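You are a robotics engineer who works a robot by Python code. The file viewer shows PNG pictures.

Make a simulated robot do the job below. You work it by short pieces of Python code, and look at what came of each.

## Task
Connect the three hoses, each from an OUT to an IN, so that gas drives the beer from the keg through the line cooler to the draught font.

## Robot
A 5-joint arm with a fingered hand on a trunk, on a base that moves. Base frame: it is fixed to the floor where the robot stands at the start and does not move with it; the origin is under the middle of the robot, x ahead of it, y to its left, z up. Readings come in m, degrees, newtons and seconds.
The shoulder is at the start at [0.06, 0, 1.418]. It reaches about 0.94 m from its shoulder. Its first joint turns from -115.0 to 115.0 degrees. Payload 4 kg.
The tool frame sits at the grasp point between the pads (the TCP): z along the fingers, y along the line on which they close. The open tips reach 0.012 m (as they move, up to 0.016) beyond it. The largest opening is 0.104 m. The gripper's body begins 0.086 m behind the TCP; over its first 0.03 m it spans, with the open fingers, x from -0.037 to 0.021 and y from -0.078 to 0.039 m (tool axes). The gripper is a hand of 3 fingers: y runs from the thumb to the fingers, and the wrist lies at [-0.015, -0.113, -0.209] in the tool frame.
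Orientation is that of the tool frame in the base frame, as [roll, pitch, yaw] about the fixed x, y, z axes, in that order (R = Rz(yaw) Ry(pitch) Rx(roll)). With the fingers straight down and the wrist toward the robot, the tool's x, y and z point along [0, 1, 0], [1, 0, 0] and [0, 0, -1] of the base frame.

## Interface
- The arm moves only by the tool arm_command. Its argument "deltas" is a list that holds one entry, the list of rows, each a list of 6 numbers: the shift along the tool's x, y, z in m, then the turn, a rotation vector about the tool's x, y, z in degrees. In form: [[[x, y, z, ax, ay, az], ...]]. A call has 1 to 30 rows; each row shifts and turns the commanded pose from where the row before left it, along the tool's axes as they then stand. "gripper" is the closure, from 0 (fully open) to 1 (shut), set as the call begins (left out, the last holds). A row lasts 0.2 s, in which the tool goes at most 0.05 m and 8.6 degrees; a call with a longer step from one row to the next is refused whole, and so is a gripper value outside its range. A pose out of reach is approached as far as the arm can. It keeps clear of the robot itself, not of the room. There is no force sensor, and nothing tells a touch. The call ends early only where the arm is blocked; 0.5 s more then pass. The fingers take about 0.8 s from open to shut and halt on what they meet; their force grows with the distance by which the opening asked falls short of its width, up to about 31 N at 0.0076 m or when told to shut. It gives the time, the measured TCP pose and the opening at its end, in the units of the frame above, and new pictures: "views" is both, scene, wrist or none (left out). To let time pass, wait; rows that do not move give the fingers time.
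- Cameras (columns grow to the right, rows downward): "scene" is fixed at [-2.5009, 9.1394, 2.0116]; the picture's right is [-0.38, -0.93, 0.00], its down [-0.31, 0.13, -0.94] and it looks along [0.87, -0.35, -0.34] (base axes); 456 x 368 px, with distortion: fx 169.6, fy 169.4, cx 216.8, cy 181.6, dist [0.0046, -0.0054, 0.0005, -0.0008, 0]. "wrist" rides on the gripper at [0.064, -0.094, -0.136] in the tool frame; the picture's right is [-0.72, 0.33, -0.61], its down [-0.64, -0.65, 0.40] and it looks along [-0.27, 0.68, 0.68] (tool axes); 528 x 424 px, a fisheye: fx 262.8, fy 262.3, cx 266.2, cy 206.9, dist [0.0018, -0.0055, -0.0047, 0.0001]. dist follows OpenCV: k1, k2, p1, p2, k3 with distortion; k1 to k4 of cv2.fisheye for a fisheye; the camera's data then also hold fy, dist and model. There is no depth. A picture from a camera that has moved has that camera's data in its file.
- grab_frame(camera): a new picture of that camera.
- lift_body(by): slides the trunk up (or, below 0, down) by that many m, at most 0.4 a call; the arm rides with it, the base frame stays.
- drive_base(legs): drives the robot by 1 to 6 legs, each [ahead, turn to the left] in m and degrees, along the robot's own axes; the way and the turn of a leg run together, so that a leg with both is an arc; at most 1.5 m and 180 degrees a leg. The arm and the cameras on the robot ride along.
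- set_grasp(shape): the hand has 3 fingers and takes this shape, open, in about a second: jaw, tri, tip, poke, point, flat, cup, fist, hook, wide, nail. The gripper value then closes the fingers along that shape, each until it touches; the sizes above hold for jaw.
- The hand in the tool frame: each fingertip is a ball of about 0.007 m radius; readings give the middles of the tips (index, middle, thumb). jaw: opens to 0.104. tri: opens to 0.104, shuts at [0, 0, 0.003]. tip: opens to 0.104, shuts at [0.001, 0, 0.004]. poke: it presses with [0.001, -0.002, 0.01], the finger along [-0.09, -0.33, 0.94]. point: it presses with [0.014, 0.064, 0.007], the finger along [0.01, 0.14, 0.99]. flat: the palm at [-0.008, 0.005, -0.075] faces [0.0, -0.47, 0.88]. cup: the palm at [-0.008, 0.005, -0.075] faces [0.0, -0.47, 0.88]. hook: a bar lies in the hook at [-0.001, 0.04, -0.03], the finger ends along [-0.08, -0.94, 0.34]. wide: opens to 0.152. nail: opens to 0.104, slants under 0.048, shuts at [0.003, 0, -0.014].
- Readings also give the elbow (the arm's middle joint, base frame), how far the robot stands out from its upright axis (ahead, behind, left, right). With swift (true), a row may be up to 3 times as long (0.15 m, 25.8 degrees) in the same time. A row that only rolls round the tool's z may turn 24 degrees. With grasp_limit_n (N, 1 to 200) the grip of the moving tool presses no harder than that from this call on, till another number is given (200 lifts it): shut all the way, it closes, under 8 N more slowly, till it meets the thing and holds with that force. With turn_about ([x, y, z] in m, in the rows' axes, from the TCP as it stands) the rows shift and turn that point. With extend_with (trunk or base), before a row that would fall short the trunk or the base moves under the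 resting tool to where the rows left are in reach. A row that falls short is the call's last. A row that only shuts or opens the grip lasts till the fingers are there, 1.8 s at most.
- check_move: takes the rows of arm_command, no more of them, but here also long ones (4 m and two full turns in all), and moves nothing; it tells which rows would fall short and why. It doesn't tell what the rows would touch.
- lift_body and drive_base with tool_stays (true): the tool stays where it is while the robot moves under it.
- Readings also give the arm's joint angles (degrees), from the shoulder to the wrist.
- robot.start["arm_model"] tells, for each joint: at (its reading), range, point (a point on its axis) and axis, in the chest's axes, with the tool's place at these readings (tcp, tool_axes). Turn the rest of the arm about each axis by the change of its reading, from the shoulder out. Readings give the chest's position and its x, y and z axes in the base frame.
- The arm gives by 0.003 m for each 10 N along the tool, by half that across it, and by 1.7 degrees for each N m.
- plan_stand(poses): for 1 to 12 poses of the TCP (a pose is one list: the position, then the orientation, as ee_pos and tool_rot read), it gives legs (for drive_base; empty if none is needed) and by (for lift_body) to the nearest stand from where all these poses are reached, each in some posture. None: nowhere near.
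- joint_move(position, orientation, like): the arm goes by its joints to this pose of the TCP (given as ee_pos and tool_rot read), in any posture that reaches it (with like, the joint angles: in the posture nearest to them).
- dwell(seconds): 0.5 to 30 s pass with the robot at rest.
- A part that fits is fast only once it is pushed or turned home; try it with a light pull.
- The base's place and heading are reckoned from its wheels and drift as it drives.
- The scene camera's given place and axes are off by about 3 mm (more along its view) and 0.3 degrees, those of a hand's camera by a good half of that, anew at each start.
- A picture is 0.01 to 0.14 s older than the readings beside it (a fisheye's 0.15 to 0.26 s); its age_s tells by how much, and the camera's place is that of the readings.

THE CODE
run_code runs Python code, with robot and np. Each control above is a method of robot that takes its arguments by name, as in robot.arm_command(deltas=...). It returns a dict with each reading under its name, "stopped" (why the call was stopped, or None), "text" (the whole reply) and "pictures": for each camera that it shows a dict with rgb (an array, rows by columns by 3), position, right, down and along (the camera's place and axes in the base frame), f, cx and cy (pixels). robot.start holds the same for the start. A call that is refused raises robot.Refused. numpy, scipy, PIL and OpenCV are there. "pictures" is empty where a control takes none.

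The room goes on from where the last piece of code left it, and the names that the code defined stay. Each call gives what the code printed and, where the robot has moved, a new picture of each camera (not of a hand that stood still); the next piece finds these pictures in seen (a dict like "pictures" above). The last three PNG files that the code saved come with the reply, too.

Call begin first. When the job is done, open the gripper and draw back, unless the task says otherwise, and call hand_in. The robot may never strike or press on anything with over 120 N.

Request:
begin()

```text
The code runs in /workdir/runs/start0.
t: 0.0
ee_pos: [0.188, -0.2551, 0.9557]
tool_rot: [151.8, -2.7, 22.1]
opening: 0.1036
shape: jaw
fingertips: [[0.0059, 0.0579, 0.0031], [-0.011, 0.0592, 0.0042], [0.0002, -0.0593, 0.0019]]
joint angles: [66.7, 96.5, 0.0, 133.4, 0.0, -115.2, 3.0]
elbow: [0.1909, -0.3085, 1.343]
trunk travel left (down, up): [-0.931, 0.059]
robot x, y, heading: [0.0011, 0.0008, 0.2]
stands out: [0.286, 0.286, 0.326, 0.389]
chest position: [-0.0002, 0.0005, 1.4196]
chest axes: [[1.0, 0.0, 0.0], [0.0, 1.0, 0.0], [0.0, 0.0, 1.0]]
at 0 s; pictures: scene, wrist
```

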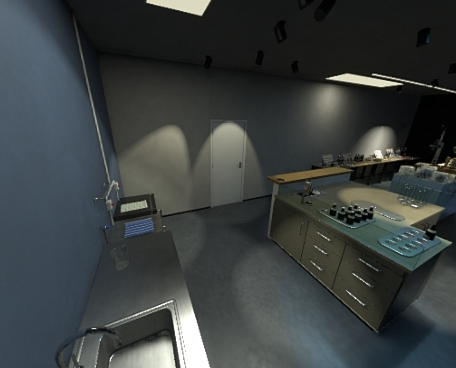

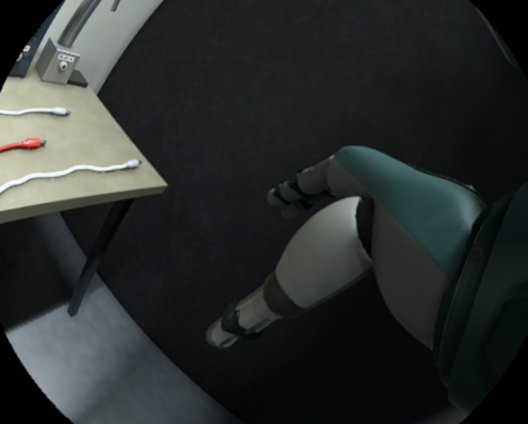

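```python
import json, os
print(os.getcwd())
for k,v in robot.start.items():
    if k!='pictures': print(k, ':', v)
for c,p in robot.start['pictures'].items():
    print(c,{k:v for k,v in p.items() if k!='rgb'})
from PIL import Image
def save(p,name,s=2,box=None):
    im=Image.fromarray(np.array(p['rgb'] if isinstance(p,dict) else p).astype(np.uint8))
    if box: im=im.crop(box)
    im=im.resize((int(im.width*s),int(im.height*s)),Image.LANCZOS); im.save(name)
save(robot.start['pictures']['scene'],'s.png',6,(300,70,456,230))
save(robot.start['pictures']['wrist'],'w.png',4,(0,0,230,250))
print([m for m in dir(robot) if not m.startswith('_')])
```

```text
/workdir/runs/start0
stopped : None
text : t: 0.0
ee_pos: [0.188, -0.2551, 0.9557]
tool_rot: [151.8, -2.7, 22.1]
opening: 0.1036
shape: jaw
fingertips: [[0.0059, 0.0579, 0.0031], [-0.011, 0.0592, 0.0042], [0.0002, -0.0593, 0.0019]]
joint angles: [66.7, 96.5, 0.0, 133.4, 0.0, -115.2, 3.0]
elbow: [0.1909, -0.3085, 1.343]
trunk travel left (down, up): [-0.931, 0.059]
robot x, y, heading: [0.0011, 0.0008, 0.2]
stands out: [0.286, 0.286, 0.326, 0.389]
chest position: [-0.0002, 0.0005, 1.4196]
chest axes: [[1.0, 0.0, 0.0], [0.0, 1.0, 0.0], [0.0, 0.0, 1.0]]
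t : 0.0
ee_pos : [0.188, -0.2551, 0.9557]
tool_rot : [151.8, -2.7, 22.1]
opening : 0.1036
shape : jaw
fingertips : [[0.0059, 0.0579, 0.0031], [-0.011, 0.0592, 0.0042], [0.0002, -0.0593, 0.0019]]
joint angles : [66.7, 96.5, 0.0, 133.4, 0.0, -115.2, 3.0]
elbow : [0.1909, -0.3085, 1.343]
trunk travel left (down, up) : [-0.931, 0.059]
robot x, y, heading : [0.0011, 0.0008, 0.2]
stands out : [0.286, 0.286, 0.326, 0.389]
chest position : [-0.0002, 0.0005, 1.4196]
chest axes : [[1.0, 0.0, 0.0], [0.0, 1.0, 0.0], [0.0, 0.0, 1.0]]
arm_model : {'at': [66.74, 96.53, 0.0, 133.39, 0.0, -115.17, 2.97], 'range': [[-112.0, 112.0], [-18.0, 155.0], [0.0, 0.0], [2.0, 147.0], [0.0, 0.0], [-115.0, 115.0], [-172.0, 172.0]], 'point': [[0.06, 0.0, -0.0999], [0.06, 0.0, 0.0001], [0.1, -0.0929, -0.0115], [0.1915, -0.3058, -0.0757], [0.1667, -0.2481, -0.1773], [0.0938, -0.0786, -0.3326], [0.1189, -0.137, -0.3619]], 'axis': [[0.0, 0.0, -1.0], [0.9187, 0.395, 0.0], [0.0, 0.0, 0.0], [0.9187, 0.395, 0.0], [0.0, 0.0, 0.0], [0.9187, 0.395, 0.0], [0.3587, -0.8343, -0.4188]], 'slides': [False, False, False, False, False, False, False], 'tcp': [0.1881, -0.255, -0.4625], 'tool_axes': [[0.926, 0.3745, 0.0471], [0.3097, -0.8253, 0.4722], [0.2157, -0.4227, -0.8802]]}
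scene {'position': array([-2.5009,  9.1394,  2.0116]), 'right': array([-0.3761, -0.9266,  0.    ]), 'down': array([-0.3135,  0.1273, -0.941 ]), 'along': array([ 0.8719, -0.354 , -0.3383]), 'f': 169.6, 'cx': 216.8, 'cy': 181.6, 'fy': 169.4, 'dist': array([ 0.0046, -0.0054,  0.0005, -0.0008,  0.    ]), 'model': 'radial', 'age_s': 0.088}
wrist {'position': array([ 0.189 , -0.0965,  1.0336]), 'right': array([-0.6958, -0.2781,  0.6622]), 'down': array([-0.71  ,  0.1274, -0.6925]), 'along': array([ 0.1082, -0.9521, -0.2862]), 'f': 262.8, 'cx': 266.2, 'cy': 206.9, 'fy': 262.3, 'dist': array([ 0.0018, -0.0055, -0.0047,  0.0001]), 'model': 'fisheye', 'age_s': 0.221}
['Refused', 'start']
at 0 s; pictures: s.png, w.png
```

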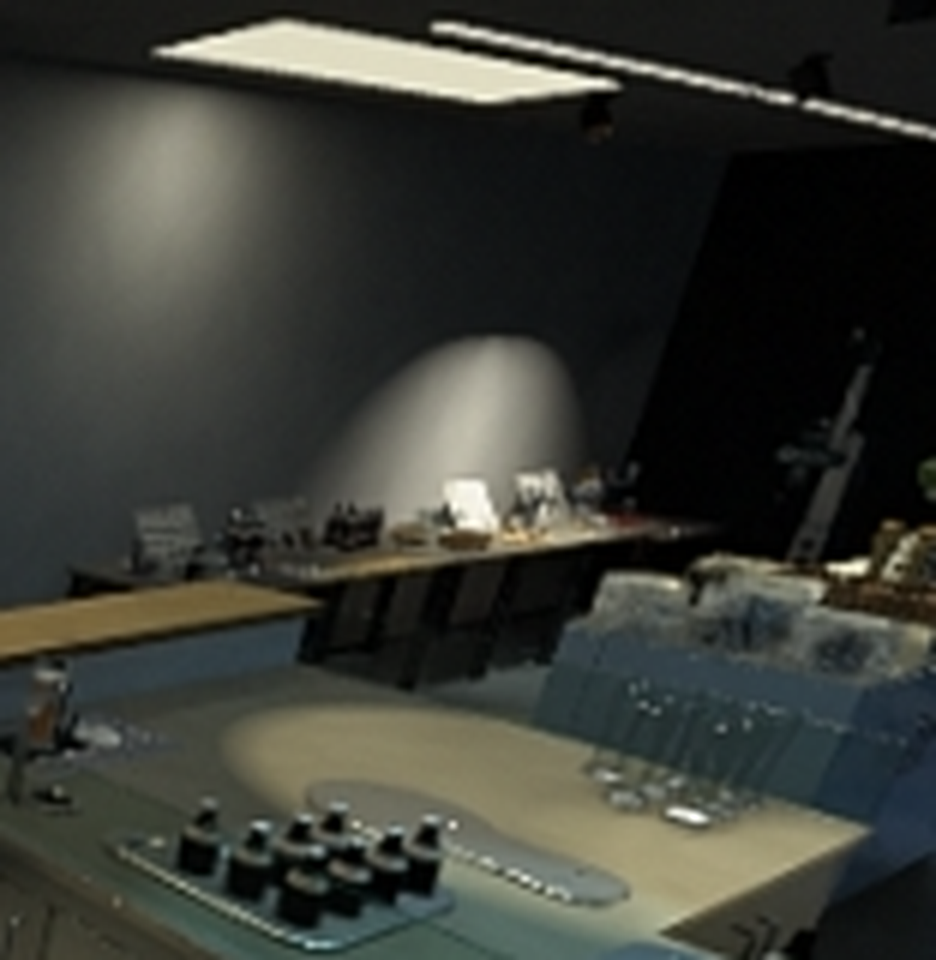

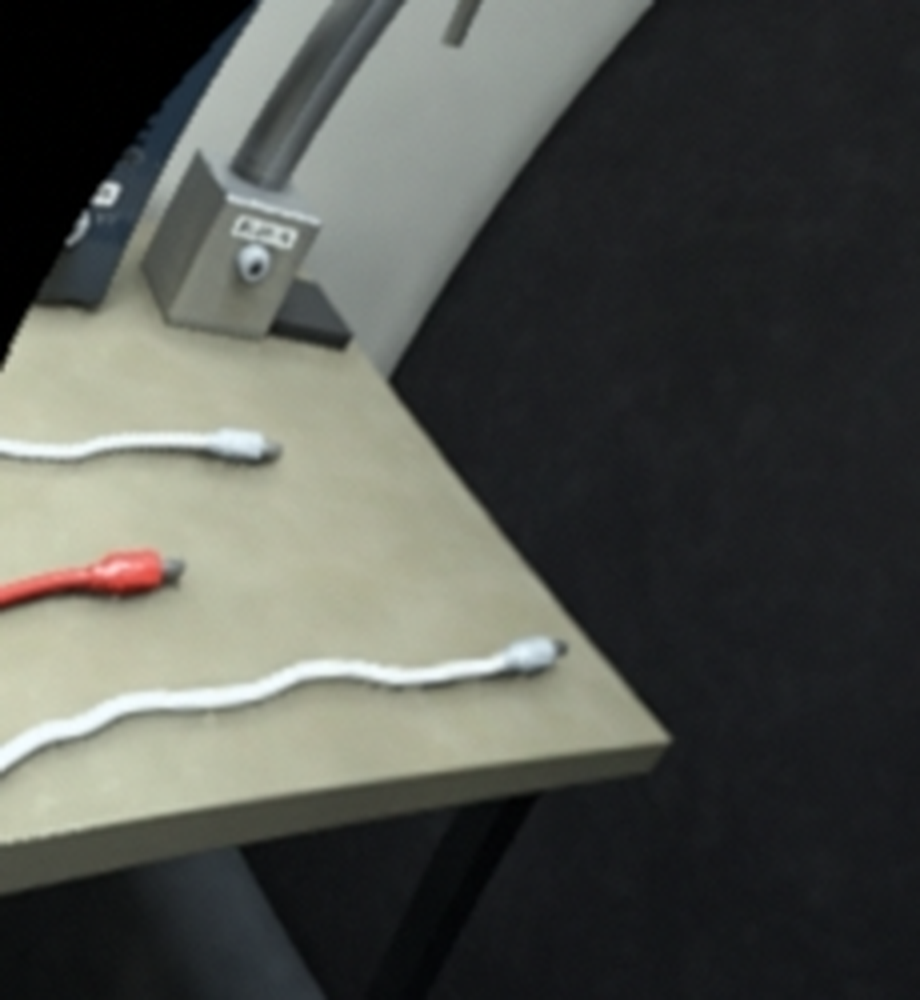

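```python
lib = r'''
import numpy as np, cv2, pickle
from PIL import Image, ImageDraw
from scipy.spatial.transform import Rotation as Ro
from scipy.optimize import least_squares
np.set_printoptions(precision=4,suppress=True,linewidth=160)
AM=robot.start['arm_model']
IDX=[0,1,3,5,6]
Q0=np.array(AM['at'])[IDX]; PT=np.array(AM['point'])[IDX]; AX=np.array(AM['axis'])[IDX]; AX/=np.linalg.norm(AX,axis=1)[:,None]
RNG=np.array(AM['range'])[IDX]
def ortho(R):
    u,s,vt=np.linalg.svd(R); return u@vt
R0=ortho(np.array(AM['tool_axes']).T); P0=np.array(AM['tcp'])
def unit(v):
    v=np.array(v,float); return v/np.linalg.norm(v)
def fk_c(q,full=False):
    R=np.eye(3); t=np.zeros(3); pts=[]
    for i in range(5):
        Ri=Ro.from_rotvec(AX[i]*np.radians(q[i]-Q0[i])).as_matrix()
        ti=PT[i]-Ri@PT[i]
        pts.append(R@PT[i]+t)
        t=R@ti+t; R=R@Ri
    if full: return R@P0+t,R@R0,np.array(pts)
    return R@P0+t,R@R0
def rpy2R(r): return Ro.from_euler('xyz',r,degrees=True).as_matrix()
def R2rpy(R): return Ro.from_matrix(R).as_euler('xyz',degrees=True)
def Rz(a): return Ro.from_euler('z',a,degrees=True).as_matrix()
def rot(ax,a): return Ro.from_rotvec(unit(ax)*np.radians(a)).as_matrix()
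class St: pass
S=St()
def upd(r):
    S.r=r; S.p=np.array(r['ee_pos']); S.R=rpy2R(r['tool_rot']); S.q=np.array(r['joint angles'])[IDX]
    S.cp=np.array(r['chest position']); S.cR=ortho(np.array(r['chest axes']).T); S.base=np.array(r['robot x, y, heading']); S.op=r['opening']
    if r.get('stopped'): print('STOPPED:',r['stopped'])
    return r
def show():
    print('t',S.r['t'],'p',S.p,'rpy',S.r['tool_rot'],'q',S.q,'op',S.op,'base',S.base,'chest',S.cp)
def fk(q,cp=None,cR=None):
    cp=S.cp if cp is None else cp; cR=S.cR if cR is None else cR
    p,R=fk_c(q); return cp+cR@p,cR@R
def q7(q): return [float(q[0]),float(q[1]),0.,float(q[2]),0.,float(q[3]),float(q[4])]
CAMP=np.array([0.064,-0.094,-0.136])
def ray(pic,uv):
    uv=np.array(uv,float).reshape(-1,1,2)
    K=np.array([[pic['f'],0,pic['cx']],[0,pic['fy'],pic['cy']],[0,0,1]])
    m=(uv[:,0,:]-[pic['cx'],pic['cy']])/[pic['f'],pic['fy']]
    td=np.linalg.norm(m,axis=1); th=td.copy(); k=pic['dist']
    for _ in range(8):
        f=th*(1+k[0]*th**2+k[1]*th**4+k[2]*th**6+k[3]*th**8)-td
        df=1+3*k[0]*th**2+5*k[1]*th**4+7*k[2]*th**6+9*k[3]*th**8
        th-=f/df
    d=np.c_[m/np.maximum(td,1e-9)[:,None]*np.sin(th)[:,None],np.cos(th)]
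    C=np.array([pic['right'],pic['down'],pic['along']])
    out=d@C
    return out[0] if len(out)==1 else out
def proj(pic,P):
    P=np.array(P,float); sh=P.shape; P=P.reshape(-1,3)
    C=np.array([pic['right'],pic['down'],pic['along']])
    d=(P-pic['position'])@C.T
    r=np.hypot(d[:,0],d[:,1]); th=np.arctan2(r,d[:,2]); k=pic['dist']
    td=th*(1+k[0]*th**2+k[1]*th**4+k[2]*th**6+k[3]*th**8)
    uv=d[:,:2]/np.maximum(r,1e-12)[:,None]*td[:,None]*[pic['f'],pic['fy']]+[pic['cx'],pic['cy']]
    return uv.reshape(sh[:-1]+(2,))
def onz(pic,uv,z):
    d=ray(pic,uv); o=np.array(pic['position'])
    return o+d*((z-o[2])/d[...,2])[...,None]
def onplane(pic,uv,p0,n):
    d=ray(pic,uv); o=np.array(pic['position'])
    return o+d*(((np.array(p0)-o)@n)/(d@n))[...,None]
def tri(obs):
    A=np.zeros((3,3)); b=np.zeros(3)
    for pic,uv in obs:
        d=ray(pic,uv); M=np.eye(3)-np.outer(d,d); A+=M; b+=M@pic['position']
    X=np.linalg.solve(A,b)
    return X,[np.round(proj(p,X)-uv,1) for p,uv in obs]
def save(p,name,s=2,box=None,grid=0,gamma=1):
    a=np.array(p['rgb'] if isinstance(p,dict) else p).astype(np.uint8)
    if gamma!=1: a=(255*(a/255.)**gamma).astype(np.uint8)
    im=Image.fromarray(a)
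    if box is None: box=(0,0,im.width,im.height)
    box=[int(b) for b in box]
    im=im.crop(box)
    im=im.resize((int(im.width*s),int(im.height*s)),Image.BICUBIC)
    if grid:
        d=ImageDraw.Draw(im)
        for x in range((box[0]//grid+1)*grid,box[2],grid):
            X=(x-box[0]+.5)*s; d.line([X,0,X,8],fill=(255,255,0)); d.text((X+2,8),str(x),fill=(255,255,0))
            for y in range((box[1]//grid+1)*grid,box[3],grid):
                Y=(y-box[1]+.5)*s; d.ellipse([X-1,Y-1,X+1,Y+1],fill=(255,0,255))
        for y in range((box[1]//grid+1)*grid,box[3],grid):
            Y=(y-box[1]+.5)*s; d.line([0,Y,8,Y],fill=(255,255,0)); d.text((10,Y-5),str(y),fill=(255,255,0))
    if name: im.save(name)
    return im
def planeview(pic,c,u,v,w,h,res):
    # picture of the plane through c; u = right, v = down
    xs=(np.arange(int(w/res))+.5)*res-w/2; ys=(np.arange(int(h/res))+.5)*res-h/2
    P=np.array(c)+xs[None,:,None]*np.array(u)+ys[:,None,None]*np.array(v)
    uv=proj(pic,P).astype(np.float32)
    return cv2.remap(np.array(pic['rgb']).astype(np.uint8),uv[...,0],uv[...,1],cv2.INTER_CUBIC)
def persp(pic,target,fov=40,n=800,up=(0,0,1),m=None):
    o=np.array(pic['position']); a=unit(np.array(target)-o); r=unit(np.cross(a,up)); d=np.cross(a,r)
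    w=2*np.tan(np.radians(fov/2)); m=m or n
    return planeview(pic,o+a,r,d,w,w*m/n,w/n)
PICS=[]
def snap():
    r=robot.grab_frame(camera='wrist'); p=r['pictures']['wrist']; p=dict(p); p['tp']=S.p.copy(); p['tR']=S.R.copy(); p['base']=S.base.copy(); p['q']=S.q.copy()
    PICS.append(p); print('pic',len(PICS)-1); return p
'''
open('lib.py','w').write(lib); exec(lib)
upd(robot.start); show()
print(fk(S.q), S.R)
p=robot.start['pictures']['wrist']
CAMR=S.R.T@np.array([p['right'],p['down'],p['along']]).T
print(CAMR, S.R.T@(p['position']-S.p))
for z in [0.7,0.75,0.8,0.85,0.9]:
    print(z,onz(p,[(167,185),(97,93),(0,211),(66,83)],z))
print(onz(p,(72,316),0))
for q in ([0,0,2,0,0],[0,90,90,0,0],[0,45,90,0,0]):
    print(q,*fk_c(q,True),sep='\n')
```

```text
t 0.0 p [ 0.188  -0.2551  0.9557] rpy [151.8, -2.7, 22.1] q [  66.7   96.5  133.4 -115.2    3. ] op 0.1036 base [0.0011 0.0008 0.2   ] chest [-0.0002  0.0005  1.4196]
(array([ 0.1882, -0.2546,  0.9574]), array([[ 0.9258,  0.3097,  0.2166],
       [ 0.375 , -0.8248, -0.4231],
       [ 0.0476,  0.473 , -0.8798]])) [[ 0.9255  0.3109  0.2162]
 [ 0.3758 -0.8249 -0.4222]
 [ 0.0471  0.472  -0.8803]]
[[-0.7173 -0.6418 -0.2711]
 [ 0.3256 -0.6527  0.684 ]
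 [-0.616   0.4023  0.6773]] [ 0.0642 -0.0938 -0.1353]
0.7 [[ 0.4944 -0.6789  0.7   ]
 [ 0.9885 -0.6917  0.7   ]
 [ 0.4845 -0.2151  0.7   ]
 [ 1.0147 -0.5564  0.7   ]]
0.75 [[ 0.4486 -0.5916  0.75  ]
 [ 0.8686 -0.6025  0.75  ]
 [ 0.4402 -0.1973  0.75  ]
 [ 0.891  -0.4875  0.75  ]]
0.8 [[ 0.4028 -0.5043  0.8   ]
 [ 0.7488 -0.5133  0.8   ]
 [ 0.3959 -0.1795  0.8   ]
 [ 0.7672 -0.4185  0.8   ]]
0.85 [[ 0.3571 -0.417   0.85  ]
 [ 0.629  -0.4241  0.85  ]
 [ 0.3516 -0.1618  0.85  ]
 [ 0.6434 -0.3496  0.85  ]]
0.9 [[ 0.3113 -0.3297  0.9   ]
 [ 0.5092 -0.3349  0.9   ]
 [ 0.3074 -0.144   0.9   ]
 [ 0.5197 -0.2807  0.9   ]]
[ 0.5014 -0.5658  0.    ]
[0, 0, 2, 0, 0]
[0.1161 0.0152 0.9292]
[[-0.0002 -0.7771  0.6294]
 [ 1.     -0.0001  0.0001]
 [ 0.      0.6294  0.7771]]
[[ 0.06    0.     -0.0999]
 [ 0.06    0.      0.0001]
 [ 0.0975  0.      0.3394]
 [ 0.0725  0.      0.6952]
 [ 0.075  -0.      0.7651]]
[0, 90, 90, 0, 0]
[ 0.4013  0.0152 -0.6274]
[[-0.      0.7985 -0.6019]
 [ 1.      0.     -0.    ]
 [-0.     -0.6019 -0.7985]]
[[ 0.06    0.     -0.0999]
 [ 0.06    0.      0.0001]
 [ 0.3993  0.0001 -0.0374]
 [ 0.4367  0.     -0.392 ]
 [ 0.4367  0.     -0.462 ]]
[0, 45, 90, 0, 0]
[ 0.745   0.0152 -0.2023]
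[[-0.      0.9903  0.139 ]
 [ 1.      0.      0.    ]
 [ 0.      0.139  -0.9903]]
[[ 0.06    0.     -0.0999]
 [ 0.06    0.      0.0001]
 [ 0.3264  0.      0.2136]
 [ 0.6036  0.0001 -0.0108]
 [ 0.6531  0.0001 -0.0603]]
at 0 s; pictures: none, as the robot has not moved
```

```python
lib2=r'''
def ik_look(campos,target,q0=None,wup=0.0):
    def res(q):
        p,R=fk(q); c=p+R@CAMP; a=R@CAMR[:,2]
        return np.r_[(c-campos)*10, (a-unit(np.array(target)-c))*3, wup*(R@CAMR[:,0])[2]]
    s=least_squares(res,np.clip(S.q if q0 is None else q0,RNG[:,0]+2.1,RNG[:,1]-2.1),bounds=(RNG[:,0]+2,RNG[:,1]-2))
    return s.x,s.cost
def jm(q):
    p,R=fk(q)
    r=robot.joint_move(position=p.tolist(),orientation=R2rpy(R).tolist(),like=q7(q)); upd(r); show(); return r
'''
exec(lib2); open('lib2.py','w').write(lib2)
q,c=ik_look([0.25,0,1.45],[0.8,0,0.8],[0,20,130,0,0]); print(q,c,fk(q),fk_c(q,True)[2])
```

```text
[  1.7161 -13.1356 145.      26.3335 -66.7356] 0.002687912539437785 (array([ 0.3688, -0.0352,  1.3209]), array([[-0.8408,  0.5381,  0.0592],
       [ 0.4203,  0.7179, -0.5549],
       [-0.3411, -0.4417, -0.8298]])) [[ 0.06    0.     -0.0999]
 [ 0.06    0.      0.0001]
 [ 0.0194  0.0012  0.3391]
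 [ 0.3083 -0.0074  0.1302]
 [ 0.3343 -0.0082  0.0652]]
at 0 s; pictures: none, as the robot has not moved
```

```python
q=np.array([-12,-10,140,10,-20.]); p,R=fk(q); print(p,p+R@CAMP,R@CAMR)
jm(q); p=snap(); save(p,'w.png',2,grid=50)
```

```text
[0.4462 0.0849 1.356 ] [0.3177 0.1214 1.4726] [[ 0.5373 -0.2383  0.809 ]
 [-0.3543 -0.9342 -0.04  ]
 [ 0.7654 -0.2652 -0.5865]]
t 4.1 p [0.4473 0.0845 1.3557] rpy [178.9, 12.7, 117.7] q [-12.  -10.1 139.8  10.5 -20.1] op 0.1037 base [0.0011 0.0008 0.2   ] chest [0.     0.0007 1.4196]
pic 0
at 4 s; pictures: scene, wrist, w.png
```

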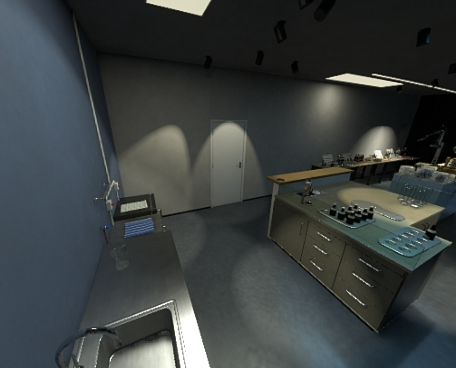

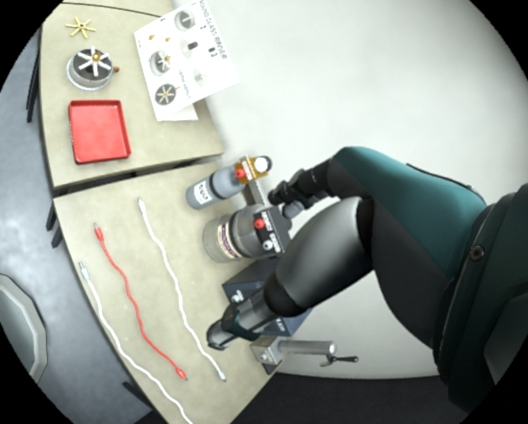

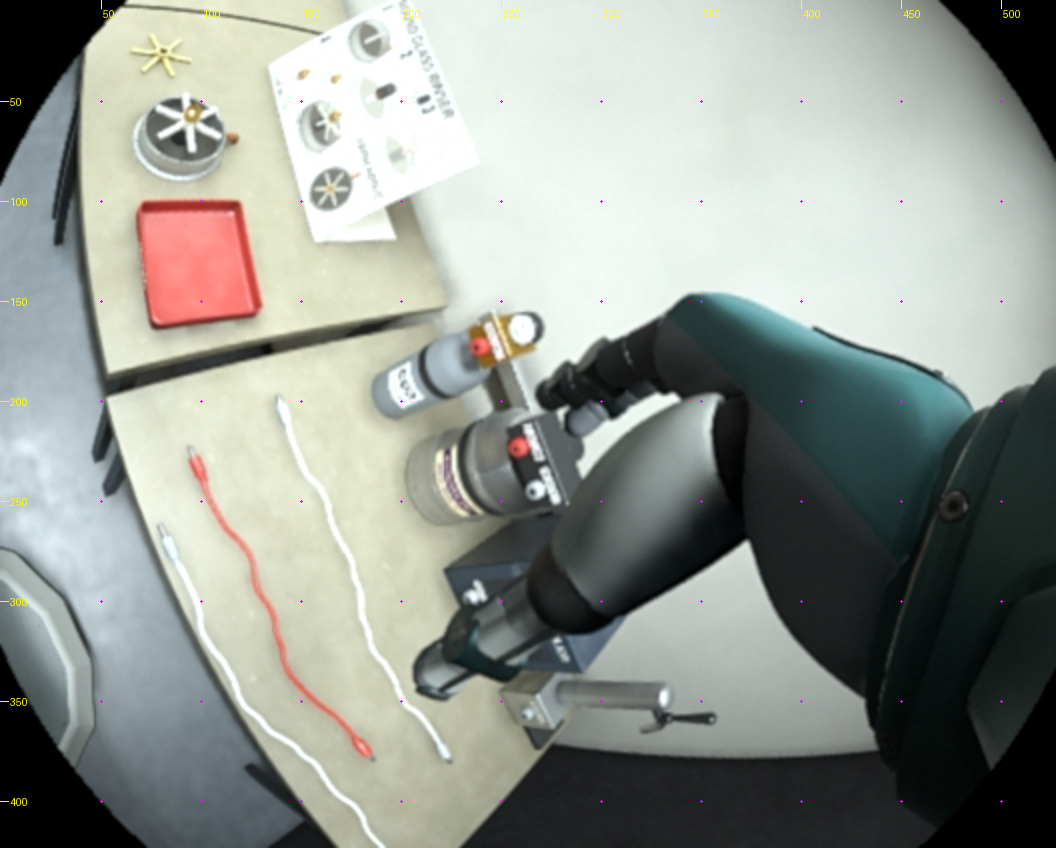

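```python
lib3=r'''
PIC0=robot.start['pictures']['wrist']
def camdir(uv):
    return np.array([PIC0['right'],PIC0['down'],PIC0['along']])@ray(PIC0,uv)
def ik_look(campos,target,q0=None,uv=(190,150),dz=0):
    dt=CAMR@camdir(uv)
    def res(q):
        p,R=fk(q,cp=S.cp+[0,0,dz]); c=p+R@CAMP; a=R@dt
        return np.r_[(c-campos)*10, (a-unit(np.array(target)-c))*3]
    s=least_squares(res,np.clip(S.q if q0 is None else q0,RNG[:,0]+2.1,RNG[:,1]-2.1),bounds=(RNG[:,0]+2,RNG[:,1]-2))
    return s.x,s.cost
'''
exec(lib3); open('lib3.py','w').write(lib3)
p=PICS[0]
print(onz(p,[(53,197),(214,161),(96,225),(81,262),(139,198),(186,379),(224,381),(190,206),(205,245),(222,285),(250,348)],0.76))
for cpos,t in [([0.42,0.15,1.25],[0.85,0.1,0.95]),([0.42,-0.25,1.2],[0.85,-0.3,0.85])]:
    q,c=ik_look(cpos,t); print(q,c,fk(q)[0],fk_c(q,True)[2][2:]+S.cp)
```

```text
[[ 0.4442  0.3192  0.76  ]
 [ 1.0731  0.3281  0.76  ]
 [ 0.5434  0.2149  0.76  ]
 [ 0.466   0.1369  0.76  ]
 [ 0.7032  0.2548  0.76  ]
 [ 0.5888 -0.3074  0.76  ]
 [ 0.7053 -0.4122  0.76  ]
 [ 0.8816  0.1841  0.76  ]
 [ 0.8813  0.0408  0.76  ]
 [ 0.8821 -0.1127  0.76  ]
 [ 0.8759 -0.3867  0.76  ]]
[ -8.6421  49.2274 136.2093 -52.4793  64.1149] 0.09307708842054796 [0.505  0.1072 1.0945] [[0.3382 0.043  1.6129]
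 [0.3418 0.0436 1.2564]
 [0.3924 0.0513 1.2087]]
[  23.9032   46.537   117.3263  -40.3806 -108.4749] 0.09156311588170465 [ 0.5939 -0.2779  1.163 ] [[ 0.3087 -0.1095  1.6259]
 [ 0.4316 -0.164   1.2956]
 [ 0.485  -0.1876  1.257 ]]
at 4 s; pictures: none, as the robot has not moved
```

```python
q=np.array([-5,20,140,-45,-20.]); p,R=fk(q); print(p,p+R@CAMP,R@CAMR)
jm(q); p=snap(); save(p,'w1.png',2,grid=50)
q=np.array([25,35,130,-45,-20.]); p,R=fk(q); print(p,p+R@CAMP,R@CAMR)
jm(q); p=snap(); save(p,'w2.png',2,grid=50)
```

```text
[0.5626 0.0469 1.2709] [0.4015 0.0955 1.3267] [[ 0.1259 -0.199   0.9719]
 [-0.449  -0.885  -0.1231]
 [ 0.8846 -0.4208 -0.2008]]
t 5.8 p [0.5615 0.0467 1.2708] rpy [153.5, 18.1, 104.0] q [ -5.1  19.8 140.  -44.7 -20.1] op 0.1038 base [0.0011 0.0008 0.2   ] chest [-0.0005  0.0007  1.4196]
pic 1
[ 0.5479 -0.2246  1.1925] [ 0.4376 -0.1043  1.2616] [[-0.0463 -0.6469  0.7611]
 [-0.4841 -0.6519 -0.5837]
 [ 0.8738 -0.3954 -0.2831]]
t 7.5 p [ 0.5485 -0.2248  1.1919] rpy [158.4, 17.3, 75.3] q [ 24.9  34.7 130.3 -45.1 -20. ] op 0.1038 base [0.0011 0.0008 0.2   ] chest [-0.0002  0.0005  1.4196]
pic 2
at 8 s; pictures: scene, wrist, w1.png, w2.png
```

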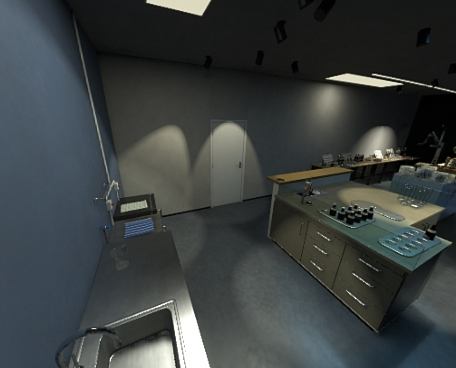

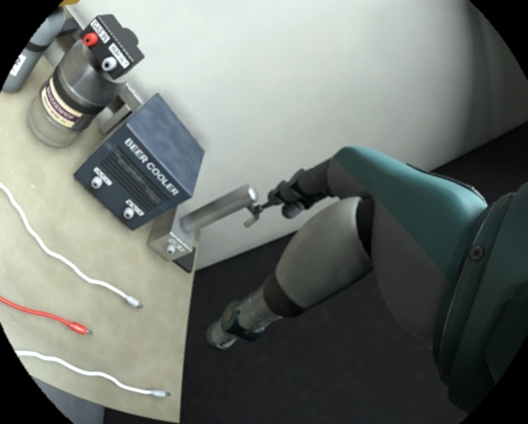

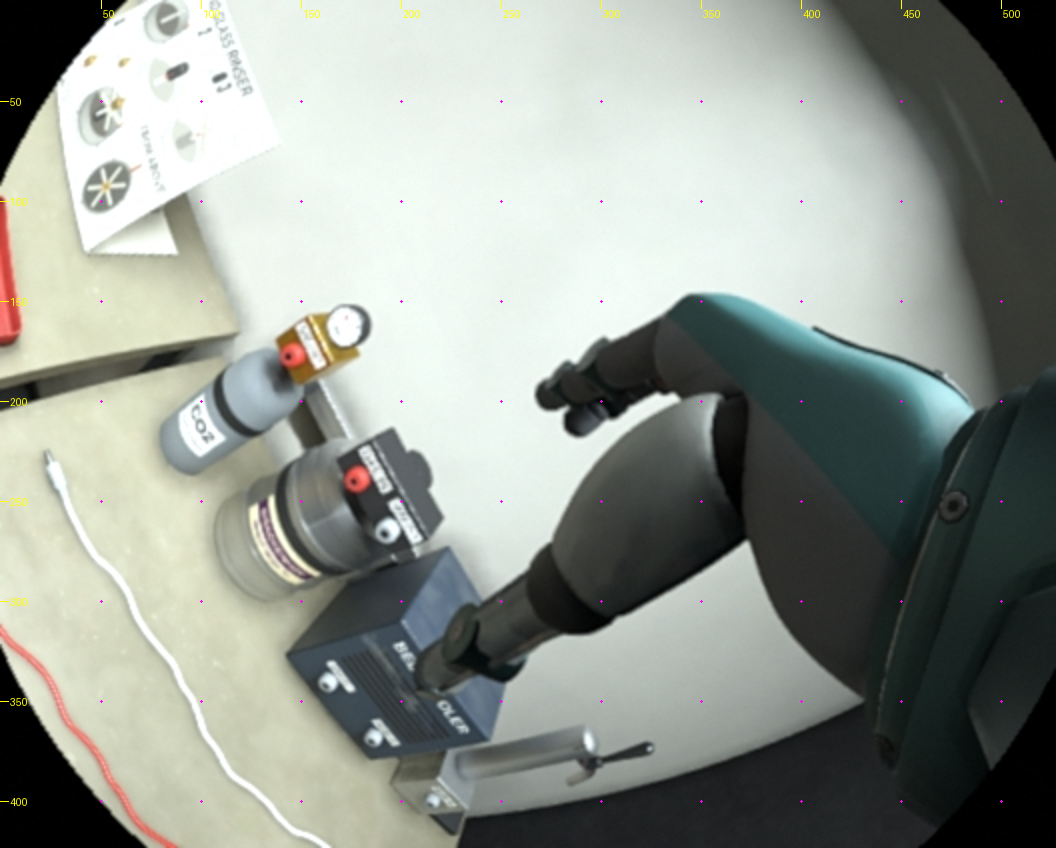

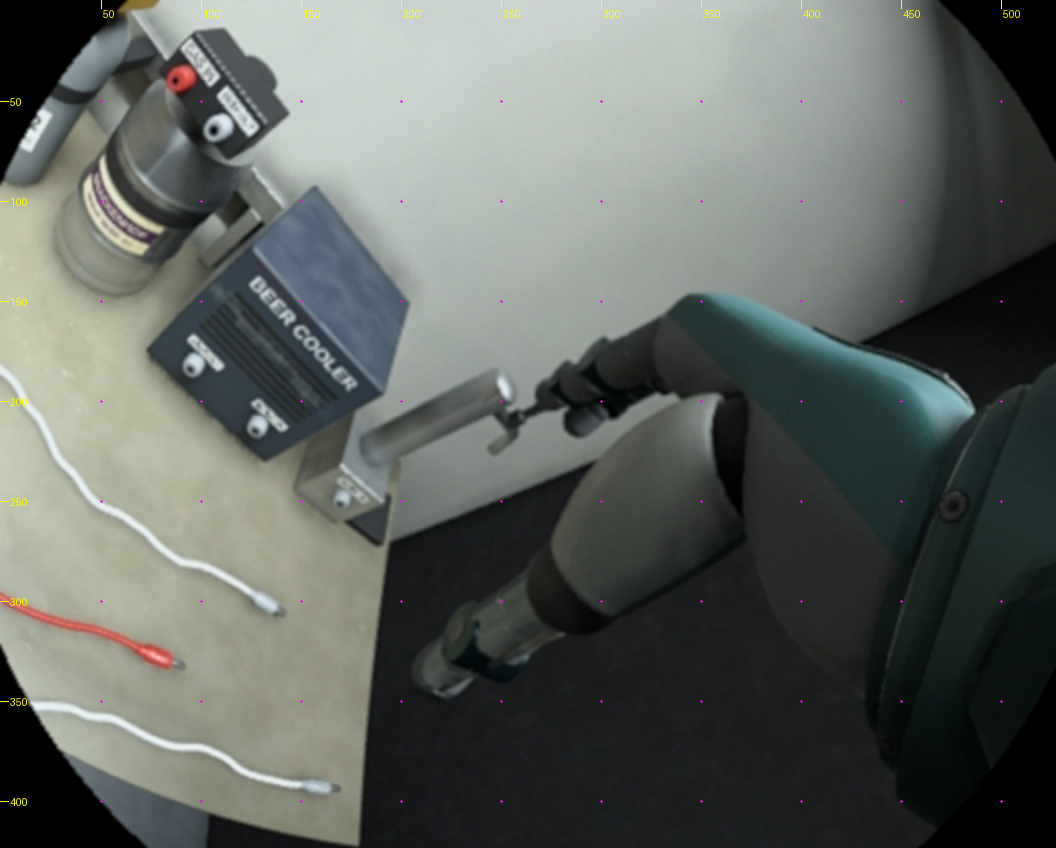

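```python
P0_,P1_,P2_=PICS[:3]
obs={
'gasout':[(P0_,(239,173)),(P1_,(145.5,177.5))],
'kegin':[(P0_,(258.5,223)),(P1_,(177.5,239)),(P2_,(89,39))],
'kegout':[(P0_,(267,244.5)),(P1_,(192,265)),(P2_,(107,64))],
'coolL':[(P0_,(235,298)),(P1_,(163,341)),(P2_,(95,183))],
'coolR':[(P1_,(186,368.5)),(P2_,(127,214))],
'font':[(P0_,(263,357)),(P1_,(216,400)),(P2_,(169.5,250))],
'coolBL':[(P0_,(221.5,285)),(P1_,(142.5,327)),(P2_,(73,174))],
'w1R':[(P0_,(224,380)),(P2_,(141,306)),(PIC0,(70,112.5))],
'redR':[(P0_,(186,378.5)),(P2_,(91,332)),(PIC0,(46,142))],
'w2R':[(P2_,(169,394)),(PIC0,(141,162))],
'tabcorner':[(P2_,(179,422)),(PIC0,(167,185))],
'w1L':[(P0_,(138.5,197)),(P1_,(22,225))],
}
for k,o in obs.items(): print(k,*tri(o))
Image.fromarray(persp(P2_,[0.88,-0.25,0.85],50,900)).save('w1.png')
```

```text
gasout [0.859  0.2032 1.035 ] [array([0.9, 0.5]), array([-1.2, -0.6])]
kegin [0.8881 0.058  1.0155] [array([1.4, 0. ]), array([-1.9,  0.6]), array([ 0.1, -0.5])]
kegout [ 0.8895 -0.0075  1.0142] [array([1.2, 0. ]), array([-1.9,  0.7]), array([ 0.4, -0.7])]
coolL [ 0.9003 -0.1781  0.7804] [array([1.2, 0.5]), array([-2.5,  0.4]), array([ 0.7, -1.2])]
coolR [ 0.905  -0.2956  0.7807] [array([-1.8,  0.9]), array([ 1.8, -1.6])]
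font [ 0.8919 -0.4425  0.7962] [array([1.9, 0.2]), array([-2.4,  1.7]), array([-0.2, -1.8])]
coolBL [ 0.9061 -0.1228  0.7357] [array([ 1.6, -0.1]), array([-2.2,  0.8]), array([ 0.2, -0.6])]
w1R [ 0.7171 -0.4327  0.7462] [array([1.9, 2.2]), array([-1.3, -0. ]), array([-3. ,  0.7])]
redR [ 0.5973 -0.3287  0.7418] [array([1.9, 2.6]), array([-1.2, -0.7]), array([-3.4,  1.4])]
w2R [ 0.5273 -0.5604  0.7523] [array([0.3, 0.2]), array([-0.4,  0.1])]
tabcorner [ 0.4599 -0.6131  0.7374] [array([ 0.1, -0. ]), array([-0.1,  0.1])]
w1L [0.7501 0.276  0.6762] [array([ 0.4, -0.6]), array([-0.4,  0.8])]
at 8 s; pictures: w1.png
```

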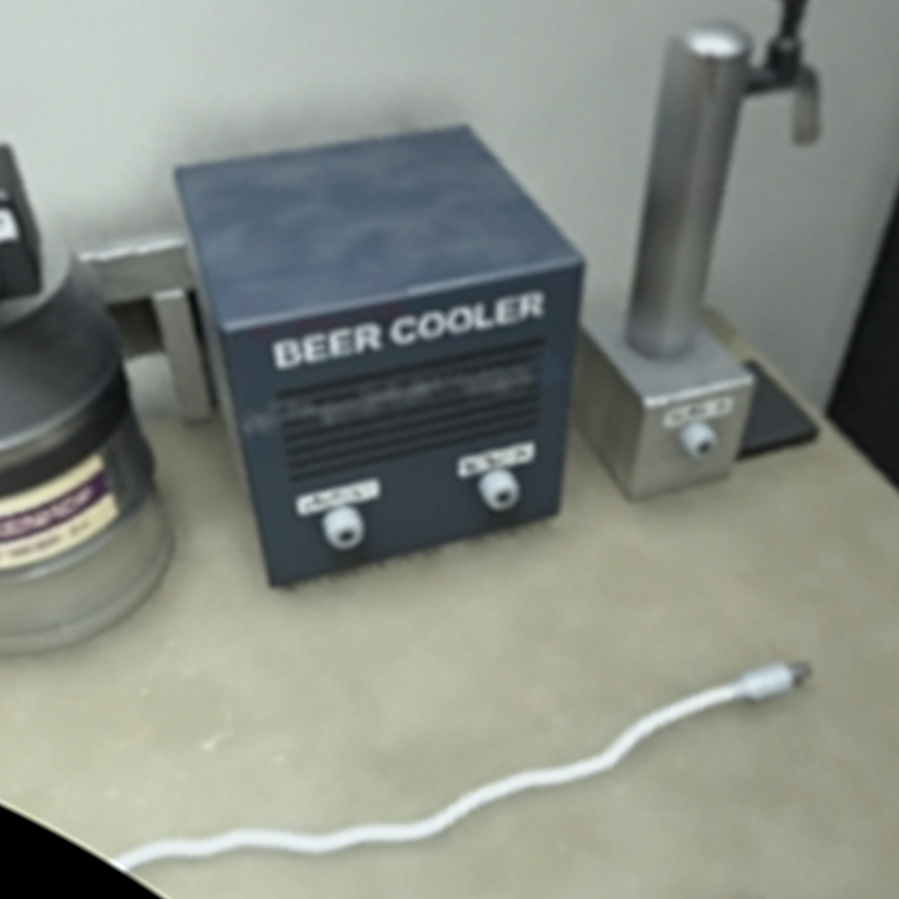

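```python
upd(robot.lift_body(by=-0.15)); show()
for cpos,t,q0 in [([0.58,-0.25,1.0],[0.9,-0.3,0.79],[25,50,110,-60,0]),([0.58,-0.40,1.0],[0.9,-0.35,0.79],[25,50,110,-60,-60]),([0.58,0.05,1.12],[0.88,0.1,1.02],[0,40,120,-60,0]),([0.58,-0.1,1.0],[0.9,-0.25,0.79],[5,50,110,-60,50])]:
    q,c=ik_look(cpos,t,q0,uv=(190,190)); p,R=fk(q); print(q,round(c,3),p,p+R@CAMP,fk_c(q,True)[2][2:4].ravel()+np.r_[S.cp,S.cp])
```

```text
t 9.9 p [ 0.5489 -0.2244  1.0438] rpy [158.4, 17.3, 75.3] q [ 24.9  34.7 130.2 -45.1 -20. ] op 0.1038 base [0.0011 0.0008 0.2   ] chest [0.0001 0.0007 1.2685]
[  15.7303   70.3813   86.1056  -33.1495 -161.817 ] 0.022 [ 0.7466 -0.219   0.9316] [ 0.5839 -0.2342  1.0003] [ 0.3799 -0.0893  1.3473  0.549  -0.137   1.037 ]
[  23.0704   74.7681   71.0996  -18.2953 -162.0514] 0.58 [ 0.7598 -0.3248  0.9283] [ 0.6017 -0.3213  1.0083] [ 0.3704 -0.1314  1.3216  0.5819 -0.2215  1.049 ]
[ -9.3357  42.4915 104.8987 -38.4244 -95.3038] 0.0 [0.7549 0.0779 1.1271] [0.58 0.05 1.12] [0.3135 0.0424 1.4935 0.5331 0.0785 1.2149]
[ 21.1089  66.817   96.9236 -43.1823  18.343 ] 0.007 [ 0.6755 -0.2095  0.8932] [ 0.5766 -0.1084  1.0001] [ 0.3649 -0.1169  1.3678  0.4909 -0.1656  1.0378]
at 10 s; pictures: scene, wrist
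```

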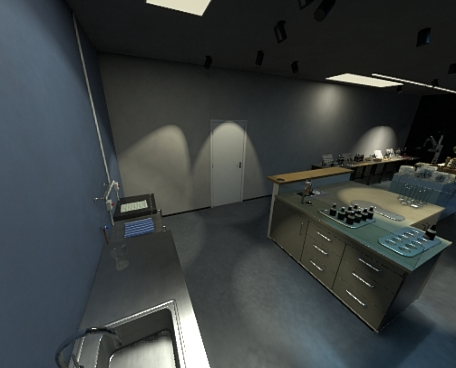

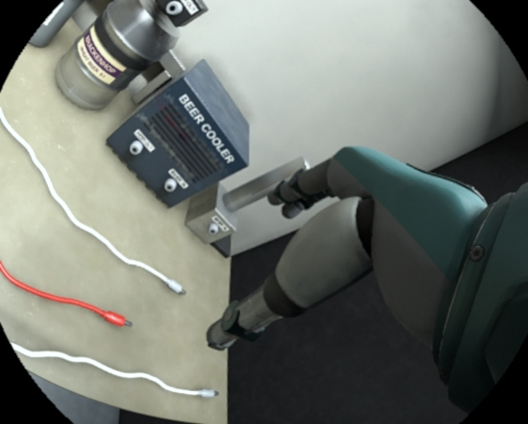

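```python
lib4=r'''
def rows_from(poses,p0=None,R0_=None):
    p=S.p if p0 is None else p0; R=S.R if R0_ is None else R0_; rows=[]
    for p1,R1 in poses:
        rows.append(np.r_[R.T@(p1-p),np.degrees(Ro.from_matrix(R.T@R1).as_rotvec())].tolist()); p,R=p1,R1
    return rows
def rerr(Ra,Rb): return np.degrees(Ro.from_matrix(Ra@Rb.T).as_rotvec())
def send(poses,**kw):
    rows=rows_from(poses); r=None
    for i in range(0,len(rows),30):
        if i: rows[i:]=rows_from(poses[i:])
        r=upd(robot.arm_command(deltas=[rows[i:i+30]],**kw))
        if r.get('stopped'): break
    print('  err mm',np.round((S.p-poses[-1][0])*1000,1),'deg',np.round(rerr(S.R,poses[-1][1]),2))
    return r
def qpath(q0,q1,ds=0.03,da=6):
    for n in range(1,200):
        ps=[fk(q0+(q1-q0)*i/n) for i in range(n+1)]
        if max(np.linalg.norm(a[0]-b[0]) for a,b in zip(ps,ps[1:]))<ds and max(np.linalg.norm(rerr(a[1],b[1])) for a,b in zip(ps,ps[1:]))<da: return ps[1:]
def goq(q,ds=0.03,da=6,**kw):
    r=send(qpath(S.q,np.array(q,float),ds,da),**kw); show(); return r
'''
exec(lib4); open('lib4.py','w').write(lib4)
snap()
r=goq([19,68,92,-45,-10]); print(r['text'])
p=snap(); save(p,'w1.png',2,grid=50)
Image.fromarray(persp(p,[0.9,-0.3,0.8],55,1000,m=600)).save('w2.png')
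```

```text
pic 3
  err mm [-1.7 -1.  -1.2] deg [ 0.3   0.17 -0.01]
t 12.0 p [ 0.7066 -0.2141  0.9058] rpy [152.6, 8.8, 75.3] q [ 19.   68.1  92.3 -45.2  -9.9] op 0.1038 base [0.0011 0.0008 0.2   ] chest [0.     0.0009 1.2685]
t: 12.0
ee_pos: [0.7066, -0.2141, 0.9058]
tool_rot: [152.6, 8.8, 75.3]
opening: 0.1038
shape: jaw
fingertips: [[0.0059, 0.0579, 0.0031], [-0.011, 0.0592, 0.0042], [0.0002, -0.0593, 0.0019]]
joint angles: [19.0, 68.1, 0.0, 92.3, 0.0, -45.2, -9.9]
elbow: [0.3724, -0.1079, 1.361]
joints allow a turn about the tool's z of: [0.0, 0.0]
trunk travel left (down, up): [-0.781, 0.209]
robot x, y, heading: [0.0011, 0.0008, 0.2]
stands out: [0.772, 0.286, 0.326, 0.326]
chest position: [0.0, 0.0009, 1.2685]
chest axes: [[1.0, 0.0, -0.0001], [0.0, 1.0, 0.0], [0.0001, 0.0, 1.0]]
pic 4
at 12 s; pictures: scene, wrist, w1.png, w2.png
```

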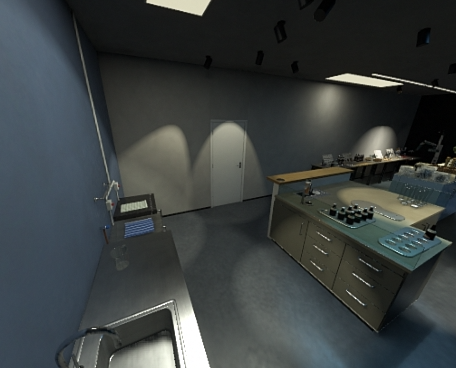

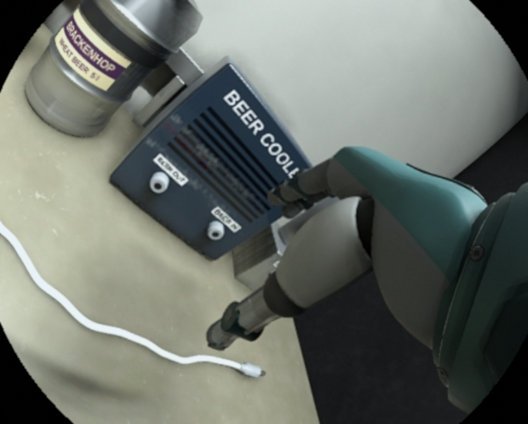

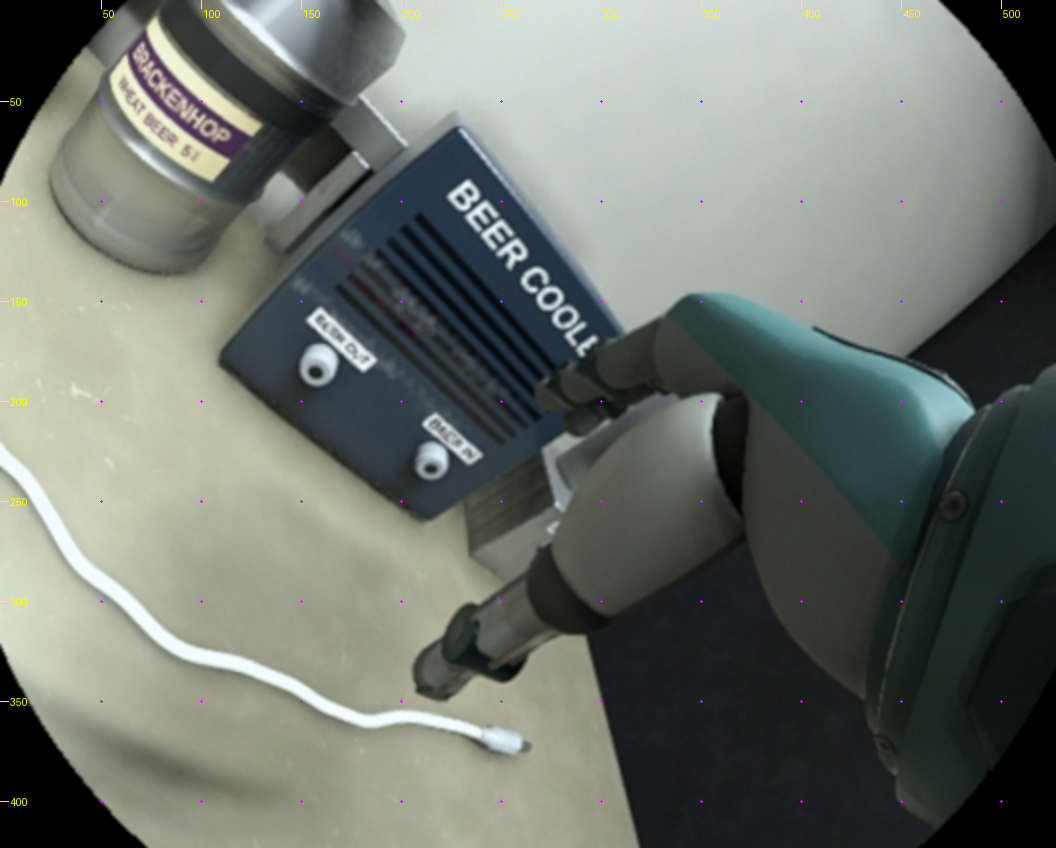

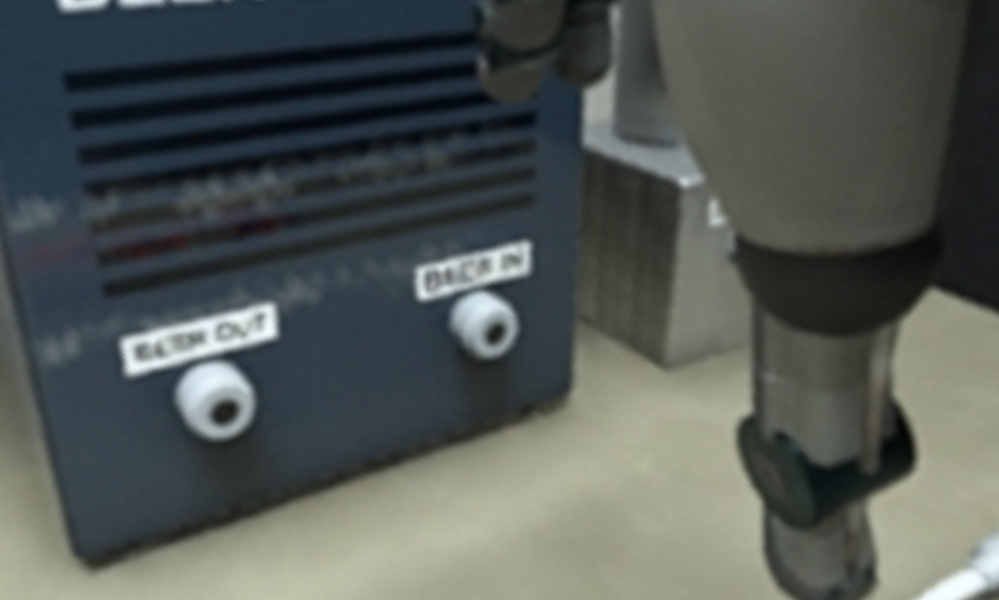

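```python
qs=[[30,68,92,-45,-10],[27,68,88,-45,-70],[20,66,88,-38,-130],[8,64,94,-45,-90],[5,64,96,-48,-20],[18,66,96,-45,40],[0,45,108,-55,30],[-6,42,108,-50,-30],[-12,42,106,-42,-100],[3,42,106,-42,-120]]
for q in qs:
    p,R=fk(q); print(q,p,p+R@CAMP)
ims=[]
for q in qs:
    goq(q); robot.dwell(seconds=0.5); p=snap(); ims.append(p['rgb'])
Image.fromarray(np.vstack([np.hstack(ims[0:3]),np.hstack(ims[3:6])])).save('w1.png')
Image.fromarray(np.vstack([np.hstack(ims[6:8]),np.hstack(ims[8:10])])).save('w2.png')
```

```text
[30, 68, 92, -45, -10] [ 0.6555 -0.3327  0.907 ] [ 0.5563 -0.2013  0.9728]
[27, 68, 88, -45, -70] [ 0.6864 -0.3497  0.9432] [ 0.5434 -0.2451  0.9484]
[20, 66, 88, -38, -130] [ 0.734  -0.2835  0.9767] [ 0.5602 -0.2585  1.0012]
[8, 64, 94, -45, -90] [ 0.7479 -0.1314  0.9628] [ 0.5735 -0.1001  0.9685]
[5, 64, 96, -48, -20] [ 0.7392 -0.0563  0.9393] [0.5863 0.0198 0.9869]
[18, 66, 96, -45, 40] [ 0.7099 -0.1741  0.9243] [ 0.6037 -0.0927  1.0406]
[0, 45, 108, -55, 30] [0.7506 0.0318 1.1274] [0.5923 0.0838 1.1879]
[-6, 42, 108, -50, -30] [0.7464 0.0685 1.1287] [0.5739 0.1095 1.1317]
[-12, 42, 106, -42, -100] [0.7508 0.1095 1.1413] [0.5791 0.0685 1.1252]
[3, 42, 106, -42, -120] [ 0.759  -0.0739  1.1541] [ 0.5829 -0.0909  1.1432]
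  err mm [-0.1  2.3 -0.2] deg [-0.11 -0.11  0.26]
t 13.6 p [ 0.6554 -0.3304  0.9068] rpy [152.2, 9.1, 64.5] q [ 29.8  68.   92.3 -45.4 -10. ] op 0.1038 base [0.0011 0.0008 0.2   ] chest [0.0001 0.0011 1.2685]
pic 5
  err mm [-0.4 -3.1 -1. ] deg [ 0.06  0.21 -0.11]
t 16.8 p [ 0.6861 -0.3526  0.9422] rpy [175.7, 61.2, 107.8] q [ 27.1  68.1  87.9 -44.9 -70. ] op 0.1038 base [0.0011 0.0008 0.2   ] chest [-0.0001  0.0009  1.2685]
pic 6
  err mm [ 0.4 -0.5  0.3] deg [0.17 0.03 0.03]
t 19.9 p [ 0.7343 -0.284   0.9771] rpy [-90.4, 43.6, -137.7] q [  19.9   65.9   88.2  -38.  -129.9] op 0.1038 base [0.0011 0.0008 0.2   ] chest [-0.0001  0.001   1.2685]
pic 7
  err mm [1.5 2.  0.5] deg [-0.   -0.31  0.49]
t 22.7 p [ 0.7493 -0.1293  0.9634] rpy [-143.1, 67.3, 172.4] q [  7.7  64.2  94.  -45.6 -90.1] op 0.1038 base [0.0011 0.0008 0.2   ] chest [0.     0.0009 1.2685]
pic 8
  err mm [ 1.1 -0.5 -1.3] deg [ 0.08  0.12 -0.01]
t 26.0 p [ 0.7403 -0.0568  0.938 ] rpy [150.4, 18.4, 92.8] q [  5.   64.2  95.8 -47.9 -19.9] op 0.1038 base [0.0011 0.0008 0.2   ] chest [0.     0.001  1.2685]
pic 9
  err mm [-3.1  0.7  1.9] deg [ 0.26 -0.26 -0.07]
t 29.3 p [ 0.7068 -0.1733  0.9262] rpy [160.6, -35.3, 51.1] q [ 18.   65.8  96.8 -45.7  40.2] op 0.1038 base [0.0011 0.0008 0.2   ] chest [-0.0001  0.0007  1.2685]
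pic 10
  err mm [ 3.1  0.  -2.7] deg [-0.47  0.36  0.18]
t 32.4 p [0.7536 0.0316 1.1247] rpy [136.6, -29.2, 85.4] q [ -0.1  45.6 107.1 -54.4  29.6] op 0.1038 base [0.0011 0.0008 0.2   ] chest [0.0002 0.0008 1.2685]
pic 11
  err mm [ 0.2  0.6 -0.1] deg [-0.15 -0.32  0.12]
t 35.6 p [0.7468 0.069  1.1285] rpy [138.2, 29.7, 101.7] q [ -6.1  42.3 107.8 -50.4 -30.1] op 0.1038 base [0.0011 0.0008 0.2   ] chest [0.     0.001  1.2685]
pic 12
  err mm [ 0.9  0.3 -0.2] deg [ 0.4   0.37 -0.1 ]
t 39.1 p [0.7517 0.1099 1.1412] rpy [-113.5, 71.2, -137.1] q [-12.1  42.1 105.6 -41.4 -99.5] op 0.1038 base [0.0011 0.0008 0.2   ] chest [-0.0002  0.0011  1.2685]
pic 13
  err mm [-2.7  0.2  1.6] deg [-0.17  0.01  0.11]
t 41.4 p [ 0.7562 -0.0735  1.1559] rpy [-82.7, 56.2, -118.3] q [   2.9   41.7  106.5  -42.2 -120.2] op 0.1038 base [0.0011 0.0008 0.2   ] chest [0.     0.0011 1.2685]
pic 14
at 42 s; pictures: scene, wrist, w1.png, w2.png
```

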